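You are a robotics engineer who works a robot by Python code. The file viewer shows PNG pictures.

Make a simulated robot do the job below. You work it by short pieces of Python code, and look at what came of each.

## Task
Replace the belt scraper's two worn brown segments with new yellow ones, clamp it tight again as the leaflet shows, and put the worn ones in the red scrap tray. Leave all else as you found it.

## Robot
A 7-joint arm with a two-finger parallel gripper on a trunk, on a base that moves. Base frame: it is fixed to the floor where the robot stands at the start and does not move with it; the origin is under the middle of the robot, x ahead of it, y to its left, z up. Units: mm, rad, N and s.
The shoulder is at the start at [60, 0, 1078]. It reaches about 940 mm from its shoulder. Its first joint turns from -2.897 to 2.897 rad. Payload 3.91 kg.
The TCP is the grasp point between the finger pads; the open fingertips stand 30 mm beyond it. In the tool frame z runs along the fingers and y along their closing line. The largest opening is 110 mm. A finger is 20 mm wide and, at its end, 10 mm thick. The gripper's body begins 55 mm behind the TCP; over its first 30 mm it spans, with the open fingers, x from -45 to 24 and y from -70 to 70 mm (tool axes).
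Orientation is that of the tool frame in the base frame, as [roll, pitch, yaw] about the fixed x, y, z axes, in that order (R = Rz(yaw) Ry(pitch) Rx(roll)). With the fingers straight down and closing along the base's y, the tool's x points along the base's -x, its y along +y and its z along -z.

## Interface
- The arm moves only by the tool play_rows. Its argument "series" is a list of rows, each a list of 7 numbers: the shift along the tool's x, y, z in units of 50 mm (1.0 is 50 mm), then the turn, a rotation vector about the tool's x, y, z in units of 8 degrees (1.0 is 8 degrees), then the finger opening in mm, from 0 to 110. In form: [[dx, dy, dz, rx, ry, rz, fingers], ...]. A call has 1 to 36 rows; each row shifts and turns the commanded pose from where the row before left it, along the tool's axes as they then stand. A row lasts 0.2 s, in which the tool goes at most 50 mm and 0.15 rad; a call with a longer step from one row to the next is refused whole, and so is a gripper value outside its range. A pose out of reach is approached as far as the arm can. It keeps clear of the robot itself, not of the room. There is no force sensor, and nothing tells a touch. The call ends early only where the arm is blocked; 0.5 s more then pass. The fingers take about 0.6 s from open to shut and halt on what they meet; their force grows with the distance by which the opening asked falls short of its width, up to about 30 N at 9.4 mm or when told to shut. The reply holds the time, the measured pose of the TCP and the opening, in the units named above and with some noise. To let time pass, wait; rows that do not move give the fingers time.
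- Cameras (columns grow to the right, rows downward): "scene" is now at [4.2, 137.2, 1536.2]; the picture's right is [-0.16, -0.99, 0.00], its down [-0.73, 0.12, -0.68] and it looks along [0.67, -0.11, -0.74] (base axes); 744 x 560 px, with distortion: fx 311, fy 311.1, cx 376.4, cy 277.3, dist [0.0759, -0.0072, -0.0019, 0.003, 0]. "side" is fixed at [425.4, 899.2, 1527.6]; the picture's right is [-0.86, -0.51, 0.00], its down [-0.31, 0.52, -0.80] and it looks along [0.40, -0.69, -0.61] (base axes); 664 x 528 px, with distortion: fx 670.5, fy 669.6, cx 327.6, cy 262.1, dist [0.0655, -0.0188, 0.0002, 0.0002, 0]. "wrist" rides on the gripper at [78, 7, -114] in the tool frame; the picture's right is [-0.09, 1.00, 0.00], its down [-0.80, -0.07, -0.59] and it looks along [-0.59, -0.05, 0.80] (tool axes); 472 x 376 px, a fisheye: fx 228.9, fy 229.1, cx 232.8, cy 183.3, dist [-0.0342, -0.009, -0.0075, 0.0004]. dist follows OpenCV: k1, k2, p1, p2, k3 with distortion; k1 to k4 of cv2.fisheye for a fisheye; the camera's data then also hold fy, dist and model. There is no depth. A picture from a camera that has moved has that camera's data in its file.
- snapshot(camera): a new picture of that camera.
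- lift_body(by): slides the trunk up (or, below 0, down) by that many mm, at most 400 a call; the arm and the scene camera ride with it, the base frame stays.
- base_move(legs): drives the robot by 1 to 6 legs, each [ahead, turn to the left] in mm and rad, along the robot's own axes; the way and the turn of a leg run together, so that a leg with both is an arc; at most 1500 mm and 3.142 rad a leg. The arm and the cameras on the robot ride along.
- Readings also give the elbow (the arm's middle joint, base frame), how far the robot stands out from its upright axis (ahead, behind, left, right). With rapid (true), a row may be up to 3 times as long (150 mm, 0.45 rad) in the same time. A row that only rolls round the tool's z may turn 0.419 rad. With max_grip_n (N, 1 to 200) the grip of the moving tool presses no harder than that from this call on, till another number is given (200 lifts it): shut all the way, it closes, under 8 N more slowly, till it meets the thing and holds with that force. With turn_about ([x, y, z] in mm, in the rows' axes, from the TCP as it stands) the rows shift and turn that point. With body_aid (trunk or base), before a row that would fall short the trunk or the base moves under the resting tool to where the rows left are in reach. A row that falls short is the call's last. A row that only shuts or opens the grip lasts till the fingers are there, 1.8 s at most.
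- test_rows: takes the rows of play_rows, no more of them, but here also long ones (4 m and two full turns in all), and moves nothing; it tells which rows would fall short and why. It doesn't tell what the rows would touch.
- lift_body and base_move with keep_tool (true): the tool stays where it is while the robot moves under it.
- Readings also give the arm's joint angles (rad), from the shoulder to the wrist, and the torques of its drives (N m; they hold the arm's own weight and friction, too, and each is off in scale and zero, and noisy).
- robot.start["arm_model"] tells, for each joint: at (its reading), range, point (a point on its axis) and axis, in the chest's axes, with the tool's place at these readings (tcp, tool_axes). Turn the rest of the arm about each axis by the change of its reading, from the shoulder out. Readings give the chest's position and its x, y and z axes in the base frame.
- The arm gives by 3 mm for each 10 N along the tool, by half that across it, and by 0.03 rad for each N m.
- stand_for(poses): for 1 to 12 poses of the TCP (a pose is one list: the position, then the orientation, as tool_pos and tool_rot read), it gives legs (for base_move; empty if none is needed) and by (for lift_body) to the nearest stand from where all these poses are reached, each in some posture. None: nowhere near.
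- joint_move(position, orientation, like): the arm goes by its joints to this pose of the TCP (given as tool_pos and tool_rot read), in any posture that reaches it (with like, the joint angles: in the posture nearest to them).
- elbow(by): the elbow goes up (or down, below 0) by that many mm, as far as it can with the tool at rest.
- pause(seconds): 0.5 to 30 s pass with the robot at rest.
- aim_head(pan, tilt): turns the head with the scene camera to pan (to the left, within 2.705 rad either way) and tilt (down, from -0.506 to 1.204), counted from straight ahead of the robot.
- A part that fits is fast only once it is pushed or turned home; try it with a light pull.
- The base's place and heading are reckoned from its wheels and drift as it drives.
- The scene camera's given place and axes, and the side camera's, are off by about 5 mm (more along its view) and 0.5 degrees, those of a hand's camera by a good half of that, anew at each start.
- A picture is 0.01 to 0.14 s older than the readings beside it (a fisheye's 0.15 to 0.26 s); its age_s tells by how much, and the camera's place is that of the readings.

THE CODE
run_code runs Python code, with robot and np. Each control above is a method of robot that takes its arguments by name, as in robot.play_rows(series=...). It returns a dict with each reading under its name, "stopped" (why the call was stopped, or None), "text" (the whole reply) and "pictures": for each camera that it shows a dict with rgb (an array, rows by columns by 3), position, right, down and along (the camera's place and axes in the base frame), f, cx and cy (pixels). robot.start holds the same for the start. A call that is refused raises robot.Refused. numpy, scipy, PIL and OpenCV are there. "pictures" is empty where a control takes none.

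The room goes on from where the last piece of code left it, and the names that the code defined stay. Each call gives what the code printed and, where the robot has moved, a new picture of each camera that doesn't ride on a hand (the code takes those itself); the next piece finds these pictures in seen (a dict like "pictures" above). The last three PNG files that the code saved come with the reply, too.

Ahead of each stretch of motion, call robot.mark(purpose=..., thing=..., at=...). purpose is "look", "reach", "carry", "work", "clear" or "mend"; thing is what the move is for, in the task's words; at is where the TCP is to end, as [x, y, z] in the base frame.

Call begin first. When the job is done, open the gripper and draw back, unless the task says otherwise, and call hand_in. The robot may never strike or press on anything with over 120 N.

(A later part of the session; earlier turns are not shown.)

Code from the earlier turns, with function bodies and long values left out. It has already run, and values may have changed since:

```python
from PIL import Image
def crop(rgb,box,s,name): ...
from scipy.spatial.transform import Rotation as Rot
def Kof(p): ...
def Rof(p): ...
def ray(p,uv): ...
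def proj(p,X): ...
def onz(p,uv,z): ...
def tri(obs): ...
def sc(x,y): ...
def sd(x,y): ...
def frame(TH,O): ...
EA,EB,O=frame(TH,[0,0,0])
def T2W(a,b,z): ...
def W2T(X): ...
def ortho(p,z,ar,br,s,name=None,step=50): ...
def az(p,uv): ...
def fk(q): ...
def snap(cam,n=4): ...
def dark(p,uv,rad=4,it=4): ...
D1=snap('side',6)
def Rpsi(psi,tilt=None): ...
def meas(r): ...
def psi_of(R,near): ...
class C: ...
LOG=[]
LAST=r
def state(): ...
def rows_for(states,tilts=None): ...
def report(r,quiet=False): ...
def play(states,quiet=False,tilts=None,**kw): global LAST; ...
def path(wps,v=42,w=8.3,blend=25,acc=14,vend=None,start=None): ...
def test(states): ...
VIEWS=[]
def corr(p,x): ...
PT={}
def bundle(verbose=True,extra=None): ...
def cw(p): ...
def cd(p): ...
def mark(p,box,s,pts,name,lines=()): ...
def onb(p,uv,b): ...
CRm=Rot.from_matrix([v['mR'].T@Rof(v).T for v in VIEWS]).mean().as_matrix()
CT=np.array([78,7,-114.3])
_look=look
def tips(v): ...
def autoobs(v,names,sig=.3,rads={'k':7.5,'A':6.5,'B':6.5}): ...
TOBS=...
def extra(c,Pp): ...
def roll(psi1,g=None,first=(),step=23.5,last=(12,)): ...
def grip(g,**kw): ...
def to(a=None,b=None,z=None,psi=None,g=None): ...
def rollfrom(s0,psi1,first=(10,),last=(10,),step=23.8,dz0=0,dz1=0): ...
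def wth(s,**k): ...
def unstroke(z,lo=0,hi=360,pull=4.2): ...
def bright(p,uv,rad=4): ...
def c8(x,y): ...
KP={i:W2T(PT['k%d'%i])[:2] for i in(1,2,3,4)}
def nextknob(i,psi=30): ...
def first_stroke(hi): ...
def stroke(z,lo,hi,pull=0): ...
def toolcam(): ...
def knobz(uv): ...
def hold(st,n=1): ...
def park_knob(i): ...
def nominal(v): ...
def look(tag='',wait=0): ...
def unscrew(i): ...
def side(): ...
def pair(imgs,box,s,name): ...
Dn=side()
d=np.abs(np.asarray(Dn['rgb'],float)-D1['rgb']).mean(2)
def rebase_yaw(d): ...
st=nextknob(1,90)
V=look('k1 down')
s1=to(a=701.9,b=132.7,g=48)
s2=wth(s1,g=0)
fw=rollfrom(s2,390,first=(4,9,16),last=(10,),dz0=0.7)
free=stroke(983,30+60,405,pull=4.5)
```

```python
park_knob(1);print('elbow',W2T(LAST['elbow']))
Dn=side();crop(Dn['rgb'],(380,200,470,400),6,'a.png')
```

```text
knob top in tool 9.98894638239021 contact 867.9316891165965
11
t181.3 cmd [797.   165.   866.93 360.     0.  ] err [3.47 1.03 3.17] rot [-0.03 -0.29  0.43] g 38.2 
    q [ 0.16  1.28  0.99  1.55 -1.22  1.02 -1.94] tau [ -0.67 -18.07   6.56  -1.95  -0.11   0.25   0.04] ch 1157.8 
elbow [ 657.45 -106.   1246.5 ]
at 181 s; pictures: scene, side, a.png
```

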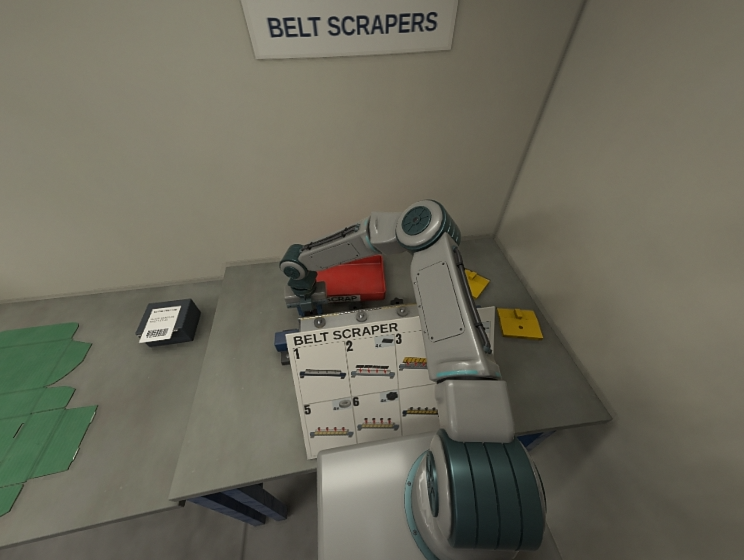

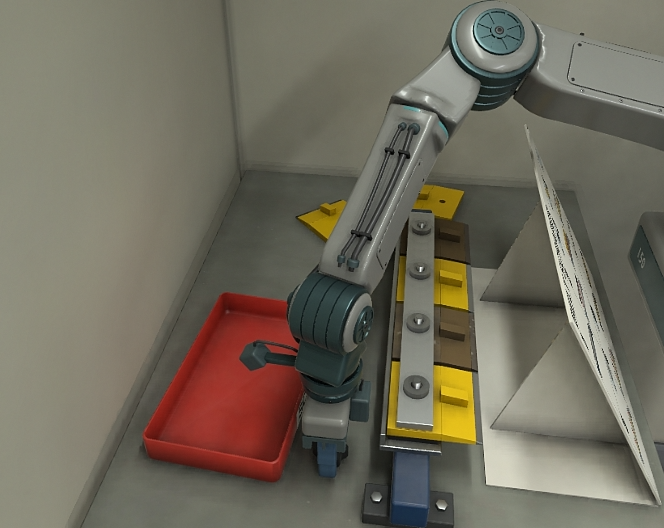

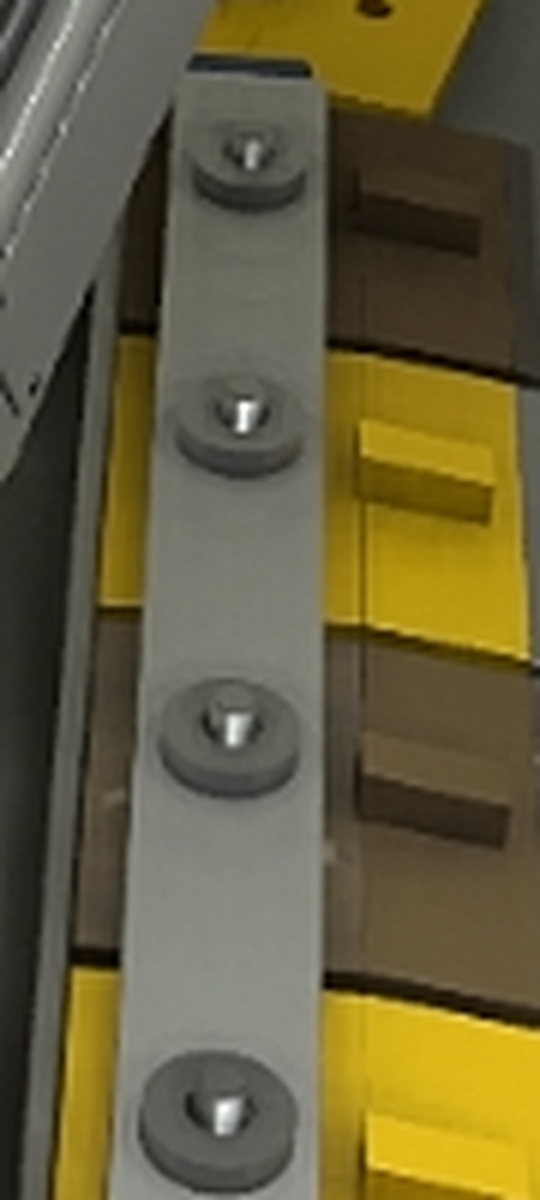

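```python
KP[1]=np.array([702.0,132.2]);KP[2]=np.array([703.3,21.6])
WPARK={1:(797,100),2:(797,-30),3:(797,-160),4:(843,-160)}
def release(g,thing,ztop=990):
    s=state();robot.mark(purpose='clear',thing=thing,at=list(T2W(s[0],s[1],ztop)));play([to(g=g)],quiet=True)
def hop(a,b,z,g=None,ztop=1003,psi=None,vend=7,blend=(35,22),acc=14):
    s=state();g=s[4] if g is None else g;psi=s[3] if psi is None else psi
    return path([[s[0],s[1],ztop,s[3],s[4]],[a,b,ztop,psi,g],[a,b,z,psi,g]],blend=blend,vend=vend,acc=acc)
release(56,'star knob 1')
robot.mark(purpose='reach',thing='washer 1',at=list(T2W(*KP[1],969.5)))
st=hop(*KP[1],971,g=44,ztop=1010);print(st);play(hold(st));V=look('w1 down')
def circ(a,b,z,r,n=60): t=np.linspace(0,2*np.pi,n);return np.array([T2W(a+r*np.cos(x),b+r*np.sin(x),z) for x in t])
mark(cw(V),(160,90,310,200),7,tips(V),'a.png',[circ(*KP[1],944.3,15),circ(*KP[1],938.3,15),circ(*KP[1],951,5)])
mark(cd(side()),(370,330,470,430),9,tips(V),'b.png',[circ(*KP[1],944.3,15)]);
```

```text
time: 182.1
tool_pos: [675.0, 460.8, 869.3]
tool_rot: [3.141, 0.001, 0.401]
gripper_width: 51.8
joint angles: [0.157, 1.283, 0.986, 1.548, -1.218, 1.023, -1.941]
joint torques: [-0.96, -21.34, 9.32, -2.35, -0.13, -0.02, 0.07]
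elbow: [647.7, 154.8, 1246.5]
joints allow a turn about the tool's z of: [6.283, -1.047]
trunk travel left (down, up): [-604.0, 6.0]
robot x, y, heading: [238.6, 8.3, 0.402]
stands out: [677.0, 252.0, 301.0, 258.0]
chest position: [241.1, 12.0, 1157.6]
chest axes: [[0.9215, 0.3885, 0.0], [-0.3885, 0.9215, 0.0], [0.0, 0.0, 1.0]]
head pan, tilt: [-0.157, 0.829]
stopped in row 1: the arm was blocked; the commanded pose is now the measured one
Traceback (most recent call last):
  File "code31", line 9, in <module>
    release(56,'star knob 1')
    ~~~~~~~^^^^^^^^^^^^^^^^^^
  File "code31", line 5, in release
    s=state();robot.mark(purpose='clear',thing=thing,at=list(T2W(s[0],s[1],ztop)));play([to(g=g)],quiet=True)
                                                                                   ~~~~^^^^^^^^^^^^^^^^^^^^^^
  File "code8", line 36, in play
    if r['stopped']: print(r['text']);raise RuntimeError('stopped')
                                      ^^^^^^^^^^^^^^^^^^^^^^^^^^^^^
RuntimeError: stopped
at 182 s; pictures: scene, side
```

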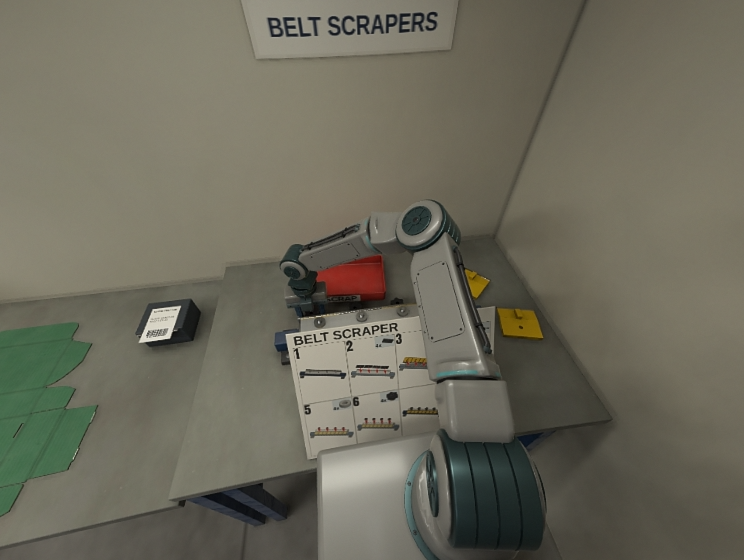

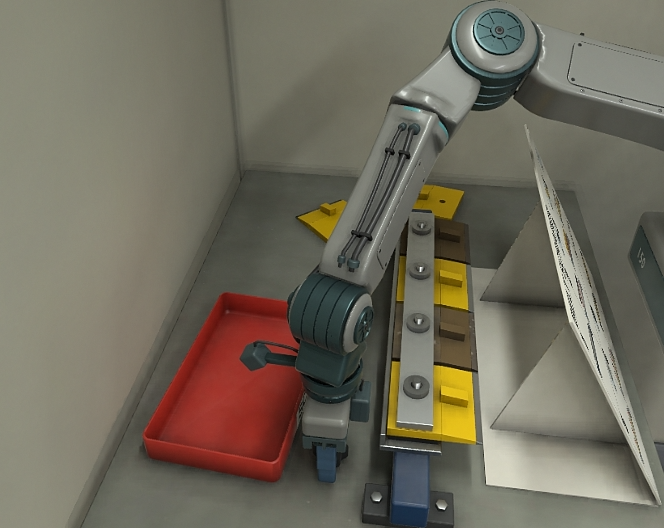

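```python
for L in LOG[-40:]: print('%.1f'%L['t'],L['cmd'],L['e'],L['w'],L['g'])
V=look('blocked');crop(V['rgb'],(0,0,472,376),2.5,'a.png')
Dn=side();crop(Dn['rgb'],(230,330,420,500),6,'b.png')
```

```text
51.9 [ 797. -225.  893.  360.    0.] [-0.28  0.27  1.8 ] [-0.03  0.11 -0.03] 38.4
52.9 [ 797. -225.  870.  360.    0.] [ 0.88 -0.32  3.  ] [ 0.03  0.17 -0.2 ] 38.4
53.5 [ 797. -225.  870.  360.   56.] [0.51 1.13 0.5 ] [-0.09  0.17 -0.2 ] 56.3
58.8 [704.94 -88.49 978.    30.    60.  ] [1.31 0.85 0.5 ] [-0.03  0.12 -0.23] 59.7
63.3 [704.94 -88.49 978.7  360.     0.  ] [1.11 0.61 2.4 ] [-0.03  0.   -0.03] 38.6
67.6 [704.94 -88.49 979.4   -0.    56.  ] [1.14 0.7  1.7 ] [-0.26  0.   -0.37] 56.4
71.9 [704.94 -88.49 980.2  360.     0.  ] [0.97 0.56 1.9 ] [-0.26 -0.    0.2 ] 38.3
76.3 [704.94 -88.49 980.9   -0.    56.  ] [1.77 0.12 0.  ] [ 0.09 -0.   -0.6 ] 56.2
80.5 [704.94 -88.49 981.7  360.     0.  ] [0.71 1.21 1.7 ] [ 0.09 -0.06 -0.25] 38.5
84.7 [704.94 -88.49 982.4   -0.    56.  ] [ 0.4  -0.83  0.9 ] [ 0.26 -0.   -0.37] 56.5
88.9 [704.94 -88.49 987.7  360.     0.  ] [ 0.8   1.17 -2.7 ] [ 0.26 -0.   -0.37] 38.2
89.3 [704.94 -88.49 983.9  360.     0.  ] [0.8  1.17 1.1 ] [ 0.21 -0.12 -0.37] 38.2
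92.6 [704.94 -88.49 983.9  120.    56.  ] [0.77 0.86 1.3 ] [ 0.11 -0.31 -0.91] 56.8
94.8 [704.94 -88.49 988.2  240.     0.  ] [1.14 0.7  2.  ] [ 0.17  0.07 -0.29] 38.6
98.0 [797.   -95.   868.45 360.     0.  ] [-0.22  0.01  3.15] [ 0.04  0.23 -0.66] 38.6
98.6 [797.   -95.   868.45 360.    56.  ] [-0.63  0.07  0.45] [ 0.03  0.11 -0.66] 56.4
103.8 [703.67  20.98 978.    30.    60.  ] [ 1.83 -0.1   0.1 ] [-0.02 -0.27 -0.63] 59.6
108.1 [703.32  21.59 978.7  360.     0.  ] [1.92 0.49 2.5 ] [ 0.03 -0.11 -0.83] 38.5
111.8 [703.32  21.59 979.4   60.    56.  ] [1.07 0.52 1.2 ] [ 0.12 -0.03 -0.84] 56.5
115.5 [703.32  21.59 980.2  360.     0.  ] [-0.15  0.7   1.3 ] [ 0.09 -0.06 -0.48] 38.3
119.2 [703.32  21.59 980.65  60.    56.  ] [1.79 0.43 0.85] [-0.07  0.21 -0.55] 56.7
122.8 [703.32  21.59 981.45 360.     0.  ] [1.91 0.71 2.25] [ 0.15 -0.23 -0.31] 38.2
126.6 [703.32  21.59 981.9   60.    56.  ] [ 1.38 -0.04  1.9 ] [ 0.07  0.   -0.61] 56.4
130.2 [703.32  21.59 982.7  360.     0.  ] [0.62 1.25 1.6 ] [ 0.21 -0.17 -0.54] 38.4
133.8 [703.32  21.59 983.15  60.    56.  ] [ 2.7  -1.03  2.55] [ 0.25  0.09 -0.9 ] 56.3
137.5 [703.32  21.59 988.45 360.     0.  ] [ 2.78 -0.3   1.15] [ 0.21 -0.17 -0.37] 38.4
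139.9 [797.    35.   869.63 360.     0.  ] [ 2.07 -0.64  2.27] [ 0.21 -0.17 -0.48] 38.4
140.4 [797.    35.   869.63 359.55  56.  ] [ 0.23 -0.63  0.97] [ 0.2  -0.17 -0.03] 56.4
145.1 [701.97 131.49 978.    90.    60.  ] [ 2.   -0.57  0.9 ] [-0.17  0.15  0.1 ] 59.8
149.2 [701.9 132.7 978.7 390.    0. ] [ 1.32 -1.25  1.8 ] [0.07 0.17 0.46] 38.6
152.9 [701.9  132.7  979.25  90.    56.  ] [1.09 0.04 0.25] [0.23 0.15 0.1 ] 56.3
156.6 [701.9  132.7  980.05 390.     0.  ] [ 1.75 -0.46  1.55] [ 0.14 -0.05  0.34] 38.5
160.3 [701.9 132.7 980.5  90.   56. ] [1.04 1.47 1.6 ] [-0.    0.15  0.27] 56.5
163.9 [701.9 132.7 981.3 390.    0. ] [ 1.66 -0.42  1.1 ] [0.18 0.1  0.23] 38.3
167.8 [701.9  132.7  981.75  90.    56.  ] [ 1.35 -0.39  0.75] [0.06 0.21 0.33] 56.2
171.4 [701.9  132.7  982.55 390.     0.  ] [ 1.05 -0.59  0.55] [0.08 0.05 0.4 ] 38.3
175.1 [701.9 132.7 983.   90.   56. ] [ 1.07 -0.28 -0.1 ] [0.06 0.09 0.22] 56.6
179.0 [701.9 132.7 988.3 405.    0. ] [ 1.5  -1.33  0.7 ] [ 0.14 -0.19  0.41] 38.2
181.3 [797.   165.   866.93 360.     0.  ] [3.47 1.03 3.17] [-0.03 -0.29  0.43] 38.2
182.1 [797.   165.   866.93 360.    56.  ] [3.25 1.02 2.37] [-0.03  0.06  0.38] 51.8
at 182 s; pictures: a.png, b.png
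```

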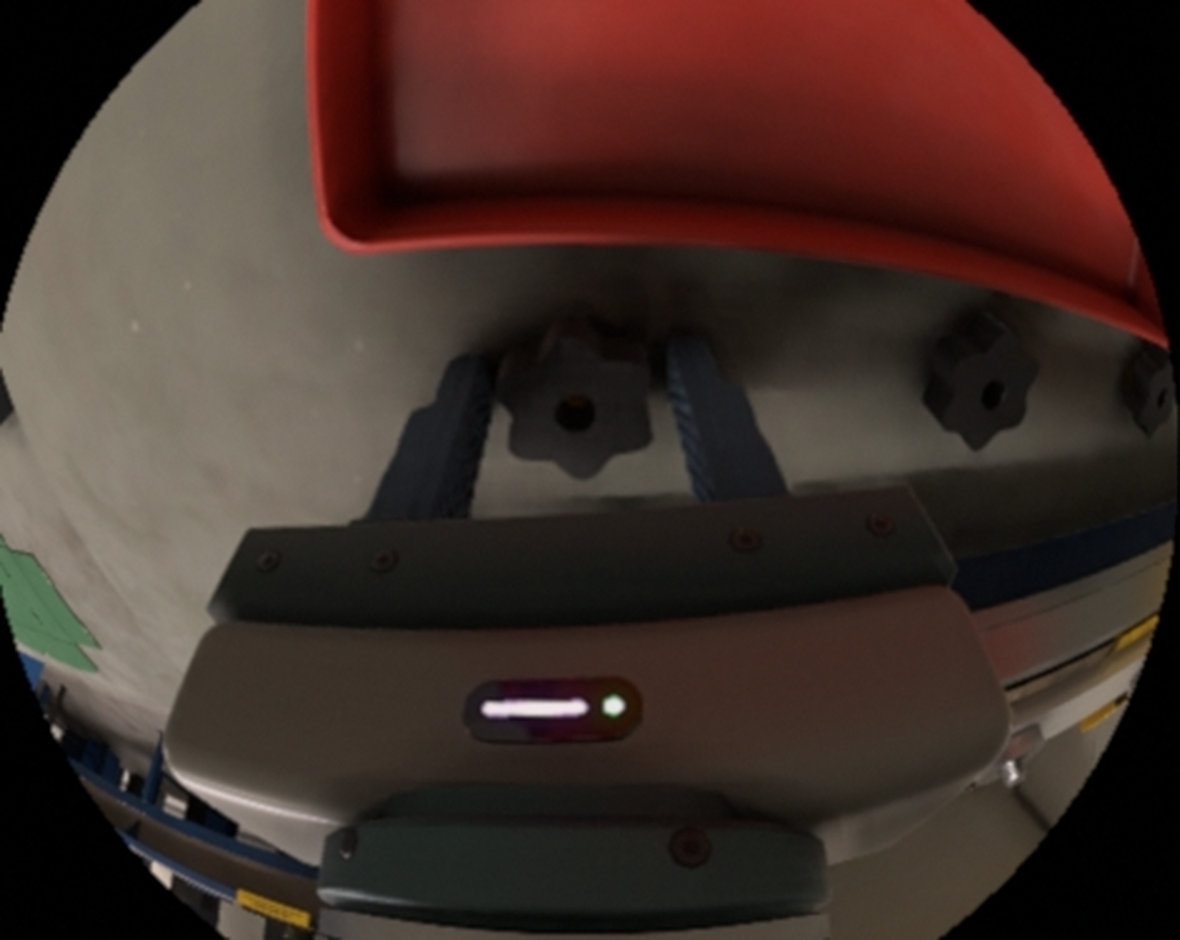

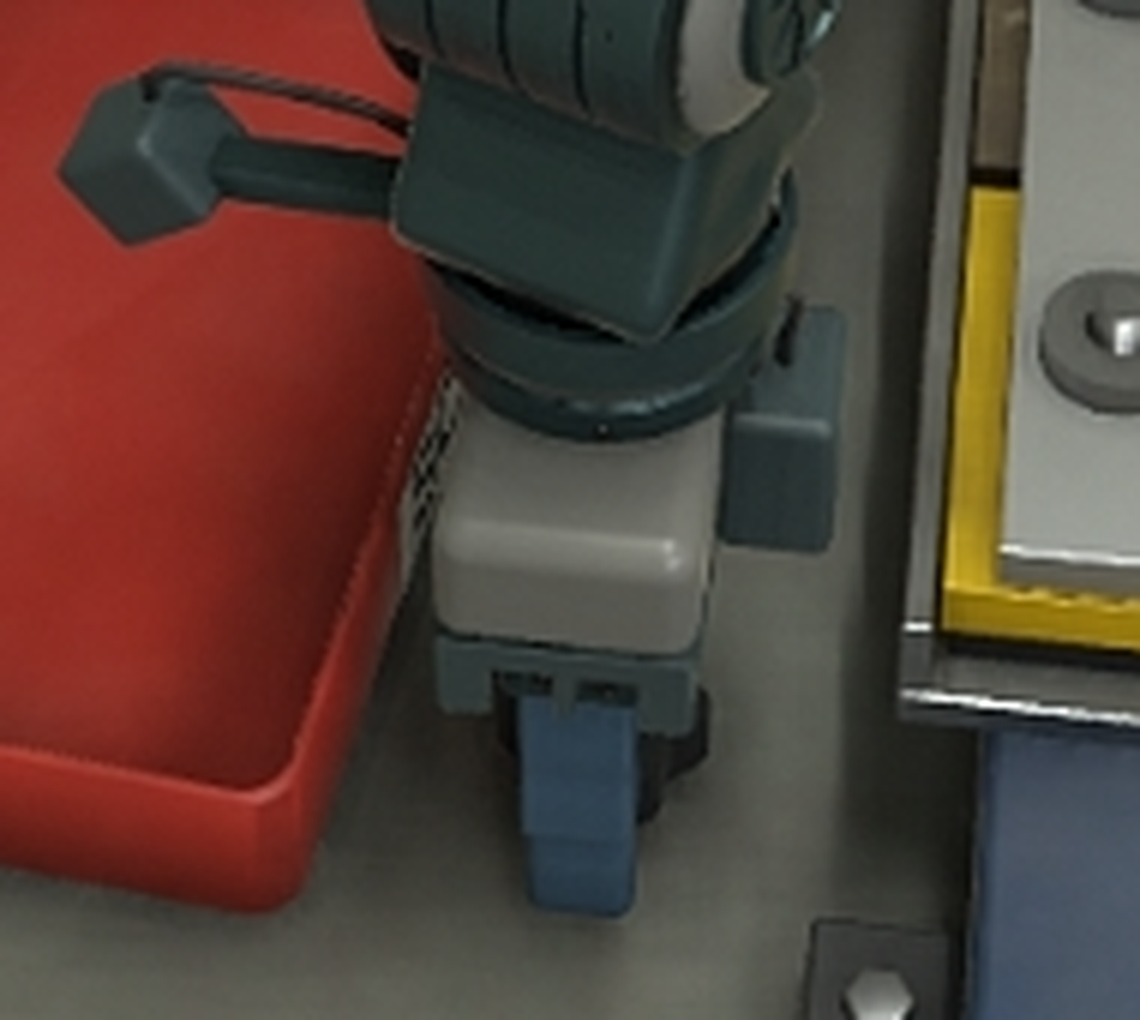

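```python
C.p=T2W(799,166.2,868.3);C.psi=360.35;C.R=Rpsi(C.psi);C.g=52
robot.mark(purpose='reach',thing='washer 1',at=list(T2W(*KP[1],972)))
st=hop(*KP[1],972.5,g=44,ztop=1010,psi=360);print(st);play(hold(st));V=look('w1 down')
def circ(a,b,z,r,n=60): t=np.linspace(0,2*np.pi,n);return np.array([T2W(a+r*np.cos(x),b+r*np.sin(x),z) for x in t])
mark(cw(V),(160,90,310,200),7,tips(V),'a.png',[circ(*KP[1],944.3,15),circ(*KP[1],951,5)])
mark(cd(side()),(370,330,470,430),9,tips(V),'b.png',[circ(*KP[1],944.3,15)]);
```

```text
[[ 799.    166.2   876.09  360.35   52.  ]
 [ 799.    166.2   896.88  360.35   52.  ]
 [ 799.    166.2   930.66  360.35   52.  ]
 [ 799.    166.2   969.63  360.35   52.  ]
 [ 786.9   161.96 1004.48  360.31   51.  ]
 [ 753.52  150.26 1010.    360.19   48.25]
 [ 725.32  140.38 1010.    360.08   45.92]
 [ 705.17  133.31 1002.98  360.01   44.26]
 [ 702.    132.2   986.79  360.     44.  ]
 [ 702.    132.2   976.4   360.     44.  ]
 [ 702.    132.2   972.5   360.     44.  ]]
t184.7 cmd [702.  132.2 972.5 360.   44. ] err [-0.08 -0.21  2.8 ] rot [0.03 0.   0.26] g 44.0 
    q [ 0.35  0.99  1.14  1.97 -1.12  1.   -1.79] tau [ -0.95 -16.94   8.47  -3.7   -0.27   0.09   0.02] ch 1157.5
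at 185 s; pictures: scene, side, a.png, b.png
```

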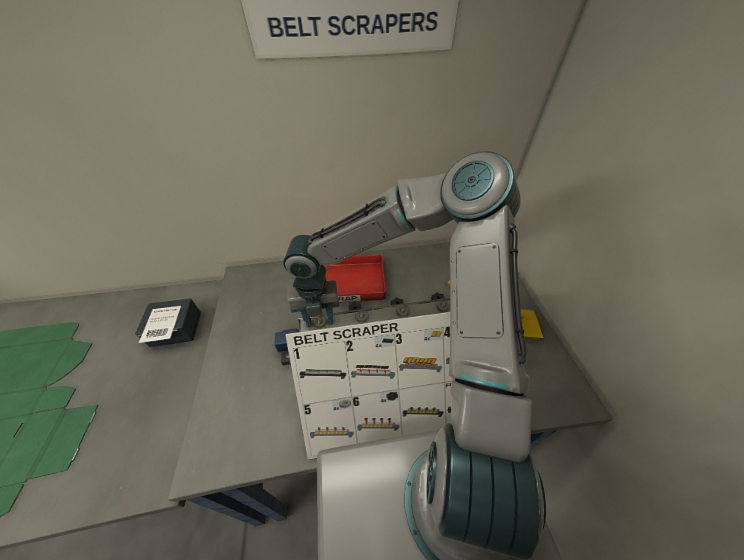

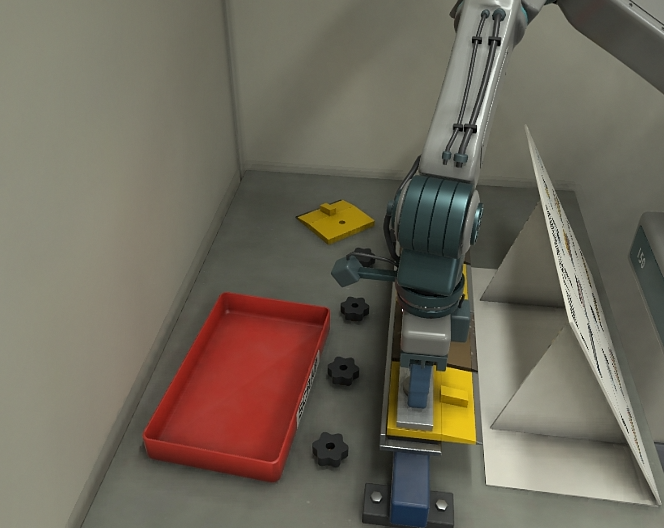

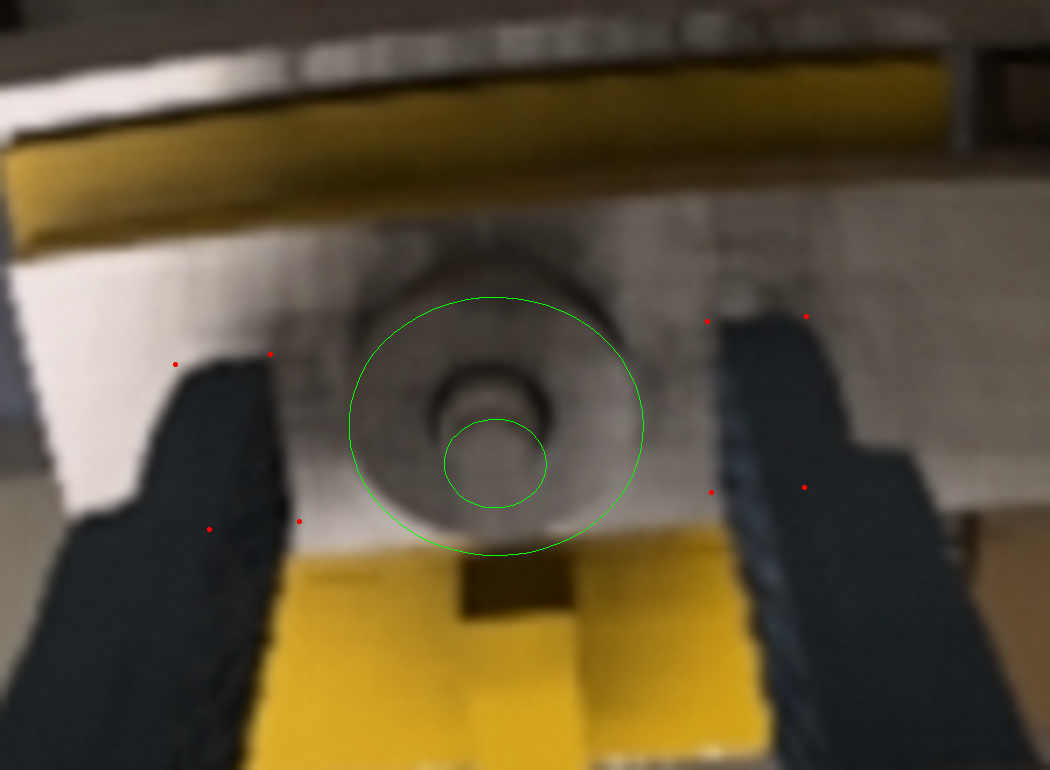

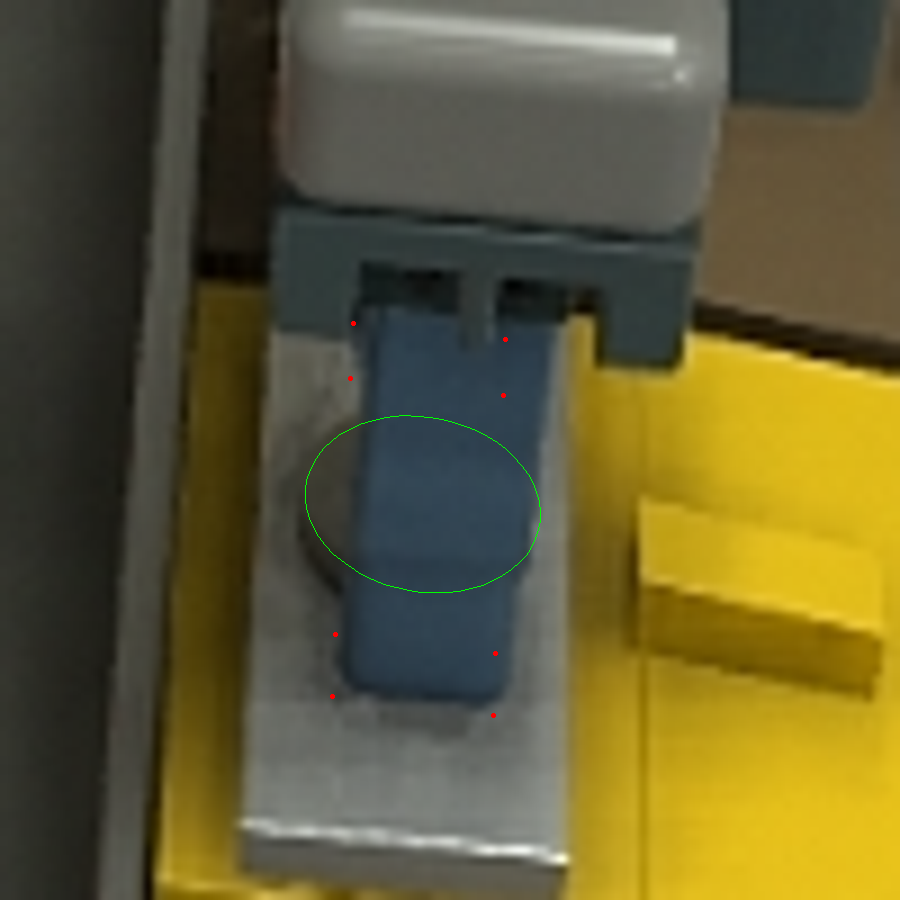

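```python
Rb=Rot.from_rotvec([0,0,0.3992]).as_matrix()
ch=np.mean([L['chest'] for L in LOG],0);print(ch,np.std([L['chest'] for L in LOG],0))
res=[]
for L in LOG:
    p,R,_,_=fk(L['q']);e=W2T(ch+Rb@p)-L['cmd'][:3];res.append(np.r_[e,L['e']])
res=np.array(res);print((res[:,:3]-res[:,3:]).mean(0),(res[:,:3]-res[:,3:]).std(0))
for L,x in list(zip(LOG,res))[-46:]: print('%.1f'%L['t'],L['cmd'],'fk',x[:3],'meas',x[3:])
for v in VIEWS[-22:]: print(v['tag'],v['st'],W2T(v['position0']-v['R']@CT)-W2T(v['cp']),W2T(v['mp'])-W2T(v['cp']))
```

```text
[ 240.94   11.26 1158.39] [0.61 0.66 0.79]
[ 0.12 -0.17  0.  ] [0.7  0.63 0.66]
32.0 [ 705.3 -198.3  987.7  360.     0. ] fk [ 0.18  0.44 -2.21] meas [ 0.45  0.17 -2.5 ]
36.4 [ 705.3 -198.3  983.8   -0.    56. ] fk [0.51 0.17 1.26] meas [ 0.3 -0.2  1.8]
40.6 [ 705.3 -198.3  989.5  360.     0. ] fk [-0.35  1.22 -2.44] meas [ 0.79  1.76 -3.  ]
45.1 [ 705.3 -198.3  985.4   -0.    56. ] fk [0.54 0.67 1.22] meas [0.68 2.02 1.1 ]
49.4 [ 705.3 -198.3  991.1  360.     0. ] fk [0.75 0.47 0.84] meas [ 0.65 -0.13  0.2 ]
51.9 [ 797. -225.  893.  360.    0.] fk [0.28 0.3  1.32] meas [-0.28  0.27  1.8 ]
52.9 [ 797. -225.  870.  360.    0.] fk [0.33 0.62 2.66] meas [ 0.88 -0.32  3.  ]
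53.5 [ 797. -225.  870.  360.   56.] fk [-0.25  0.97  0.59] meas [0.51 1.13 0.5 ]
58.8 [704.94 -88.49 978.    30.    60.  ] fk [0.96 0.38 0.95] meas [1.31 0.85 0.5 ]
63.3 [704.94 -88.49 978.7  360.     0.  ] fk [0.83 1.01 2.17] meas [1.11 0.61 2.4 ]
67.6 [704.94 -88.49 979.4   -0.    56.  ] fk [0.75 0.65 0.98] meas [1.14 0.7  1.7 ]
71.9 [704.94 -88.49 980.2  360.     0.  ] fk [1.08 0.98 2.45] meas [0.97 0.56 1.9 ]
76.3 [704.94 -88.49 980.9   -0.    56.  ] fk [ 0.79 -0.4   1.29] meas [1.77 0.12 0.  ]
80.5 [704.94 -88.49 981.7  360.     0.  ] fk [1.72 0.   2.1 ] meas [0.71 1.21 1.7 ]
84.7 [704.94 -88.49 982.4   -0.    56.  ] fk [ 0.95 -0.17  1.25] meas [ 0.4  -0.83  0.9 ]
88.9 [704.94 -88.49 987.7  360.     0.  ] fk [ 0.74 -0.05 -2.56] meas [ 0.8   1.17 -2.7 ]
89.3 [704.94 -88.49 983.9  360.     0.  ] fk [ 0.85 -0.15 -0.21] meas [0.8  1.17 1.1 ]
92.6 [704.94 -88.49 983.9  120.    56.  ] fk [1.09 0.24 1.  ] meas [0.77 0.86 1.3 ]
94.8 [704.94 -88.49 988.2  240.     0.  ] fk [0.81 0.86 0.56] meas [1.14 0.7  2.  ]
98.0 [797.   -95.   868.45 360.     0.  ] fk [ 0.39 -0.02  2.9 ] meas [-0.22  0.01  3.15]
98.6 [797.   -95.   868.45 360.    56.  ] fk [ 0.01 -0.88  1.59] meas [-0.63  0.07  0.45]
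103.8 [703.67  20.98 978.    30.    60.  ] fk [1.23 1.31 0.61] meas [ 1.83 -0.1   0.1 ]
108.1 [703.32  21.59 978.7  360.     0.  ] fk [1.82 0.17 1.49] meas [1.92 0.49 2.5 ]
111.8 [703.32  21.59 979.4   60.    56.  ] fk [ 2.29 -0.45  0.47] meas [1.07 0.52 1.2 ]
115.5 [703.32  21.59 980.2  360.     0.  ] fk [1.97 0.63 2.14] meas [-0.15  0.7   1.3 ]
119.2 [703.32  21.59 980.65  60.    56.  ] fk [ 2.66 -0.04  1.63] meas [1.79 0.43 0.85]
122.8 [703.32  21.59 981.45 360.     0.  ] fk [ 1.45 -0.21  1.59] meas [1.91 0.71 2.25]
126.6 [703.32  21.59 981.9   60.    56.  ] fk [2.01 0.03 1.5 ] meas [ 1.38 -0.04  1.9 ]
130.2 [703.32  21.59 982.7  360.     0.  ] fk [1.39 1.13 1.69] meas [0.62 1.25 1.6 ]
133.8 [703.32  21.59 983.15  60.    56.  ] fk [ 2.1  -0.35  1.87] meas [ 2.7  -1.03  2.55]
137.5 [703.32  21.59 988.45 360.     0.  ] fk [ 1.95 -0.3   1.62] meas [ 2.78 -0.3   1.15]
139.9 [797.    35.   869.63 360.     0.  ] fk [ 1.72 -0.73  2.79] meas [ 2.07 -0.64  2.27]
140.4 [797.    35.   869.63 359.55  56.  ] fk [ 1.48 -0.44  1.79] meas [ 0.23 -0.63  0.97]
145.1 [701.97 131.49 978.    90.    60.  ] fk [ 1.46 -0.48  0.87] meas [ 2.   -0.57  0.9 ]
149.2 [701.9 132.7 978.7 390.    0. ] fk [ 1.02 -0.36  1.53] meas [ 1.32 -1.25  1.8 ]
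152.9 [701.9  132.7  979.25  90.    56.  ] fk [ 1.87 -0.44  0.05] meas [1.09 0.04 0.25]
156.6 [701.9  132.7  980.05 390.     0.  ] fk [ 2.44 -0.81  0.77] meas [ 1.75 -0.46  1.55]
160.3 [701.9 132.7 980.5  90.   56. ] fk [ 0.95 -0.08  1.99] meas [1.04 1.47 1.6 ]
163.9 [701.9 132.7 981.3 390.    0. ] fk [ 2.4  -0.58  0.72] meas [ 1.66 -0.42  1.1 ]
167.8 [701.9  132.7  981.75  90.    56.  ] fk [ 1.95 -0.61  2.15] meas [ 1.35 -0.39  0.75]
171.4 [701.9  132.7  982.55 390.     0.  ] fk [ 1.78 -0.45  1.36] meas [ 1.05 -0.59  0.55]
175.1 [701.9 132.7 983.   90.   56. ] fk [ 1.59 -0.5   0.78] meas [ 1.07 -0.28 -0.1 ]
179.0 [701.9 132.7 988.3 405.    0. ] fk [ 2.41 -0.95  1.11] meas [ 1.5  -1.33  0.7 ]
181.3 [797.   165.   866.93 360.     0.  ] fk [2.59 1.4  3.17] meas [3.47 1.03 3.17]
182.1 [797.   165.   866.93 360.    56.  ] fk [2.17 0.3  2.55] meas [3.25 1.02 2.37]
184.7 [702.  132.2 972.5 360.   44. ] fk [-0.06 -0.3   1.57] meas [-0.08 -0.21  2.8 ]
k4 set [ 797. -225.  870.  360.    0.] [1.3  0.99 2.67] [ 0.88 -0.32  3.  ]
k3 down [704.94 -88.49 978.    30.    60.  ] [0.99 1.08 1.01] [1.31 0.85 0.5 ]
back [704.94 -88.49 979.4   -0.    56.  ] [0.97 0.54 1.28] [1.14 0.7  1.7 ]
back [704.94 -88.49 980.9   -0.    56.  ] [ 1.36 -0.67  2.11] [1.77 0.12 0.  ]
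back [704.94 -88.49 982.4   -0.    56.  ] [1.99 0.86 0.82] [ 0.4  -0.83  0.9 ]
k3 4 [704.94 -88.49 987.7  360.     0.  ] [ 2.77  0.64 -2.88] [ 0.8   1.17 -2.7 ]
back [704.94 -88.49 983.9  120.    56.  ] [0.91 0.19 1.73] [0.77 0.86 1.3 ]
in hand [704.94 -88.49 988.2  240.     0.  ] [-0.15  1.09  1.9 ] [1.14 0.7  2.  ]
k2 down [703.67  20.98 978.    30.    60.  ] [ 2.57 -0.03  0.77] [ 1.83 -0.1   0.1 ]
back [703.32  21.59 979.4   60.    56.  ] [2.85 1.24 1.29] [1.07 0.52 1.2 ]
back [703.32  21.59 980.65  60.    56.  ] [2.73 1.12 0.13] [1.79 0.43 0.85]
back [703.32  21.59 981.9   60.    56.  ] [3.01 1.45 1.55] [ 1.38 -0.04  1.9 ]
back [703.32  21.59 983.15  60.    56.  ] [1.85 1.15 0.8 ] [ 2.7  -1.03  2.55]
in hand [703.32  21.59 988.45 360.     0.  ] [ 3.33 -0.23  1.1 ] [ 2.78 -0.3   1.15]
k1 down [701.97 131.49 978.    90.    60.  ] [2.15 0.49 2.18] [ 2.   -0.57  0.9 ]
back [701.9  132.7  979.25  90.    56.  ] [1.46 1.13 1.04] [1.09 0.04 0.25]
back [701.9 132.7 980.5  90.   56. ] [1.9  0.05 1.91] [1.04 1.47 1.6 ]
back [701.9  132.7  981.75  90.    56.  ] [0.69 0.62 0.91] [ 1.35 -0.39  0.75]
back [701.9 132.7 983.   90.   56. ] [ 2.47 -0.1   1.25] [ 1.07 -0.28 -0.1 ]
in hand [701.9 132.7 988.3 405.    0. ] [ 2.12 -0.94  0.58] [ 1.5  -1.33  0.7 ]
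blocked [797.   165.   866.93 360.    56.  ] [2.72 0.55 1.82] [3.25 1.02 2.37]
w1 down [702.  132.2 972.5 360.   44. ] [1.8  0.44 2.2 ] [-0.08 -0.21  2.8 ]
at 185 s; pictures: none, as the robot has not moved
```

```python
CH=ch.copy()
def fkw(q):
    p,R,_,_=fk(np.array(q));return CH+Rb@p,Rb@R
# yaw/tilt offset of the model against the readings
dw=[]
for L in LOG:
    p,R=fkw(L['q']);Rm=Rot.from_rotvec(np.radians(L['w'][0]*EA+L['w'][1]*EB+[0,0,L['w'][2]])).as_matrix()@Rpsi(L['cmd'][3]);dw.append(Rot.from_matrix(Rm@R.T).as_rotvec())
dw=np.array(dw);print(np.degrees(dw.mean(0)),np.degrees(dw.std(0)));RFIX=Rot.from_rotvec(dw.mean(0)).as_matrix()
def best(r):
    p,R=meas(r);p2,R2=fkw(r['joint angles']);return (p+p2)/2,Rot.from_matrix([R,RFIX@R2]).mean().as_matrix()
for L in LOG:
    p,R=fkw(L['q']);L['e2']=(W2T(p)-L['cmd'][:3]+L['e'])/2;w=np.degrees(Rot.from_matrix(RFIX@R@Rpsi(L['cmd'][3]).T).as_rotvec());L['w2']=(np.array([w@EA,w@EB,w[2]])+L['w'])/2
def bias(t0,t1):
    Ls=[L for L in LOG if t0<=L['t']<=t1 and (L['cmd'][4]>40 or L['t'] in(49.4,51.9))];return np.mean([L['e2'] for L in Ls],0),np.mean([L['w2'] for L in Ls],0),len(Ls)
ST=[(8,54),(58,99),(103,141),(145,179)];B=[bias(*t) for t in ST]
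for b in B: print(b)
def setpose(v,p,R): v['P']=p;v['R']=R;v['position']=p+R@CT;v['right'],v['down'],v['along']=(R@CRm).T
for v in VIEWS:
    b=v['st'][1]
    if v['tag']=='high': setpose(v,np.array([714.9,-11.,1188.0]),v['R']);continue
    k=0 if b<-150 else 1 if b<-50 else 2 if b<80 else 3
    e,w,_=B[k]
    setpose(v,T2W(*(v['st'][:3]+e)),Rot.from_matrix([Rot.from_rotvec(np.radians(w[0]*EA+w[1]*EB+[0,0,w[2]])).as_matrix()@v['cR'],v['mR']]).mean(weights=[.6,.4]).as_matrix())
v2=VIEWS[2]
TOBS[:]=[('w',v2,v2['P']+v2['R']@np.array(t),np.array(u)/5+[129.5,69.5],.8) for t,u in [((10,-32,29),(273,364)),((10,32,29),(733,319)),((-10,-32,29),(295,480)),((-10,32,29),(734,442))]]+[(o[0],o[1],o[2]+T2W(*B[0][0]),o[3],o[4]) for o in TOBS[4:]]
s=bundle(extra=extra)
```

```text
[-0.    0.02  0.01] [0.07 0.08 0.09]
(array([0.46, 0.68, 1.08]), array([ 0.01,  0.07, -0.11]), 9)
(array([0.78, 0.13, 0.99]), array([ 0.03, -0.  , -0.54]), 6)
(array([ 1.73, -0.07,  1.29]), array([ 0.11, -0.01, -0.61]), 6)
(array([ 1.44, -0.18,  0.92]), array([0.03, 0.14, 0.19]), 5)
cost 20.76989158065615 166
w [ 1.18  1.85 -0.43  0.1   0.08  0.02] [0.49 0.51 0.78 0.14 0.11 0.1 ]
s [ 0.8   1.01  0.19 -0.22 -0.03  0.06] [3.14 3.59 2.65 0.25 0.21 0.16]
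d [ 3.51 -1.13 -7.04 -0.36  0.15 -0.1 ] [2.25 2.67 3.4  0.16 0.12 0.18]
A [ 664.8  -428.65  847.87] [0.67 0.89 1.14]
B [ 844.82 -332.68  847.69] [0.66 0.73 1.13]
k1 [703.28 131.41 967.37] [0.53 0.59 0.68]
k2 [704.08  21.73 967.41] [0.4  0.45 0.64]
k3 [704.83 -87.91 967.5 ] [0.34 0.38 0.63]
k4 [ 705.61 -197.57  967.58] [0.4  0.43 0.65]
sp [ 814.37 -160.03  837.46] [0.5  0.53 0.96]
at 185 s; pictures: none, as the robot has not moved
```

```python
def sync(gain=.35,v=None):
    p,R=best(LAST)
    if v is not None: p=(2*p+v['position0']-v['R']@CT)/3
    C.p=C.p+gain*(p-C.p);w=np.degrees(Rot.from_matrix(R@C.R.T).as_rotvec())*gain*.7
    C.psi+=w[2];C.R=Rpsi(C.psi,C.tilt)
def look(tag='',gain=0):
    v=_look(tag);v['position0']=v['position'];p,R=best(LAST);v['R']=R
    if gain: sync(gain,v)
    v['cp']=C.p.copy();v['cR']=C.R.copy();v['st']=state()
    setpose(v,C.p.copy(),Rot.from_matrix([C.R,R]).mean().as_matrix());return v
def tips(v): return [v['P']+v['R']@np.array([x,sg*(v['g']/2+y),30]) for x in(-10,10) for sg in(-1,1) for y in(0,10)]
C.p=T2W(702.55,132.2,974.7);C.psi=360.2;C.R=Rpsi(C.psi)
KP={1:np.array([703.4,132.0]),2:np.array([704.2,21.9]),3:np.array([705.0,-88.0]),4:np.array([705.7,-197.7])}
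ZW=972.7
s1=to(*KP[1],ZW,360,40);play([s1,wth(s1,g=0)]);V=look('w1 grip')
mark(cw(V),(160,90,310,200),6,tips(V),'a.png',[circ(*KP[1],945.4,15)])
robot.mark(purpose='carry',thing='washer 1',at=list(T2W(*WPARK[1],870.5)))
s=state();st=np.vstack([[wth(s,z=ZW+3),wth(s,z=ZW+9)],path([[s[0],s[1],1008,360,0],[*WPARK[1],1003,360,0],[*WPARK[1],873.5,360,0]],start=wth(s,z=ZW+9),blend=[18,35],vend=8)])
play(hold(st));V=look('w1 over',.35)
mark(cw(V),(160,90,310,200),6,tips(V),'b.png');print(W2T(LAST['elbow']))
```

```text
t185.4 cmd [703.4 132.  972.7 360.    0. ] err [-0.38 -1.01 -0.1 ] rot [ 0.26  0.06 -0.31] g 29.0 
    q [ 0.35  0.99  1.13  1.97 -1.12  1.   -1.78] tau [  0.   -17.07   7.5   -2.59  -0.21   0.28   0.04] ch 1157.5 
t188.1 cmd [797.  100.  873.5 360.    0. ] err [-0.1  -1.37  0.9 ] rot [-0.09 -0.29 -0.37] g 29.0 
    q [ 0.3   1.24  0.98  1.67 -1.24  0.98 -1.97] tau [ -0.09 -21.65   9.34  -2.47  -0.14   0.07   0.08] ch 1159.3 
[ 643.87 -159.7  1266.8 ]
at 188 s; pictures: scene, side, a.png, b.png
```

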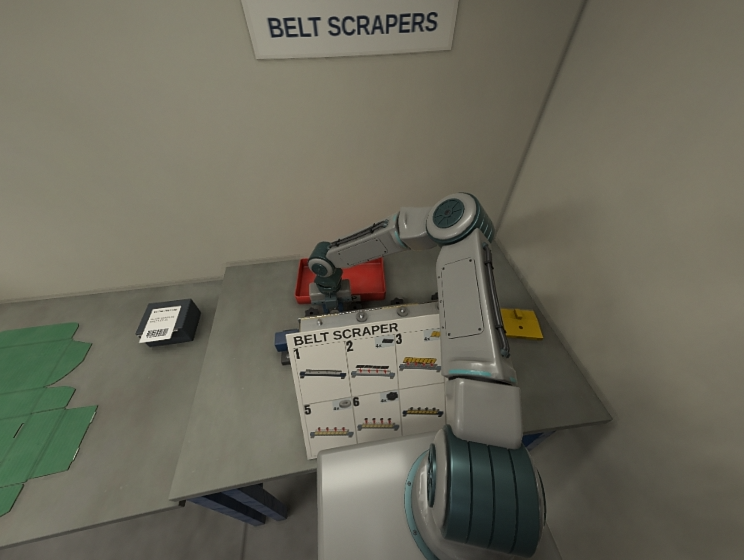

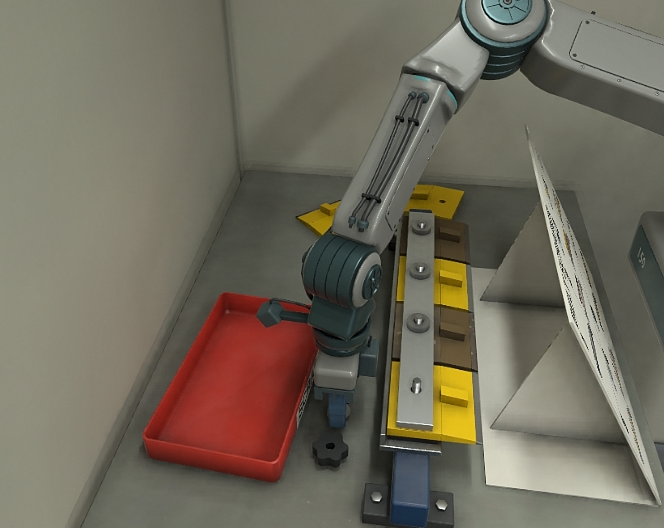

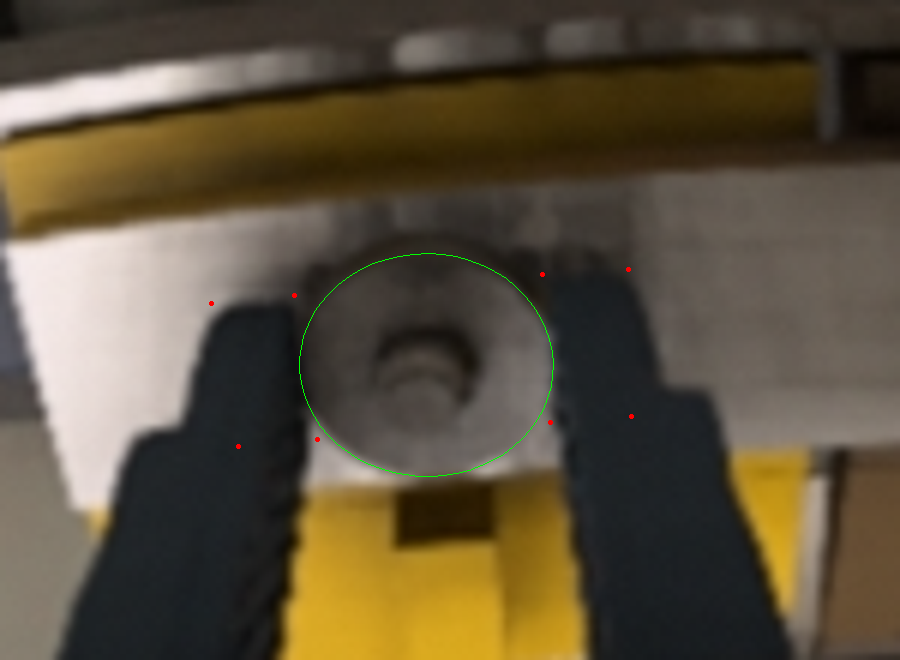

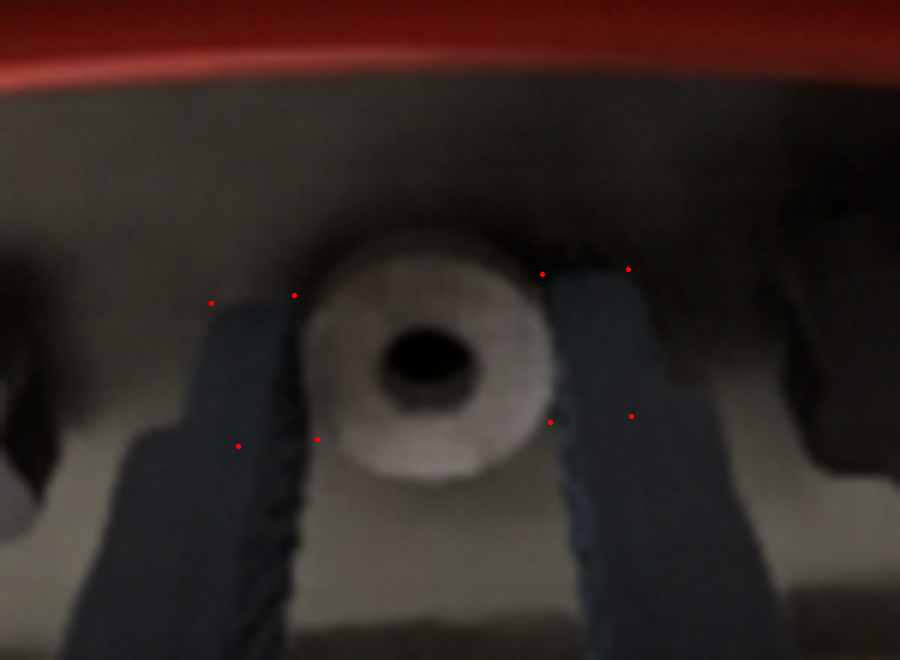

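```python
def washer_down_and_next(i,j):
    s=to(z=870.7);play([s,s],quiet=False);release(42,'washer %d'%i)
    V=look('w%d parked'%i,.25);a=mark(cw(V),(160,90,310,200),4,[],None,[circ(s[0],s[1],843.4,15)])
    if j is None: a.save('a.png');return
    robot.mark(purpose='reach',thing='washer %d'%j,at=list(T2W(*KP[j],ZW)))
    play(hold(hop(*KP[j],ZW+.3,g=42,ztop=1008,psi=360)));V=look('w%d down'%j,.35)
    b=mark(cw(V),(160,90,310,200),6,tips(V),'b.png',[circ(*KP[j],945.4,15),circ(*KP[j],945.4,6)]);a.save('a.png');print(state())
washer_down_and_next(1,2)
```

```text
t188.6 cmd [797.01  99.59 870.7  359.91   0.  ] err [-0.02 -1.    3.6 ] rot [ 0.03 -0.23 -0.28] g 29.0 
    q [ 0.3   1.24  0.98  1.67 -1.24  0.98 -1.97] tau [ -0.67 -18.55   7.76  -1.75  -0.15  -0.03   0.03] ch 1159.1 
t191.8 cmd [704.2  21.9 973.  360.   42. ] err [-0.38 -0.64 -0.1 ] rot [ 0.21 -0.23  0.15] g 42.2 
    q [ 0.64  0.95  1.16  2.1  -1.15  0.95 -1.94] tau [ -0.44 -16.33   7.99  -3.1   -0.3    0.08   0.  ] ch 1158.6 
[704.13  21.95 972.91 360.04  42.  ]
at 192 s; pictures: scene, side, b.png, a.png
```

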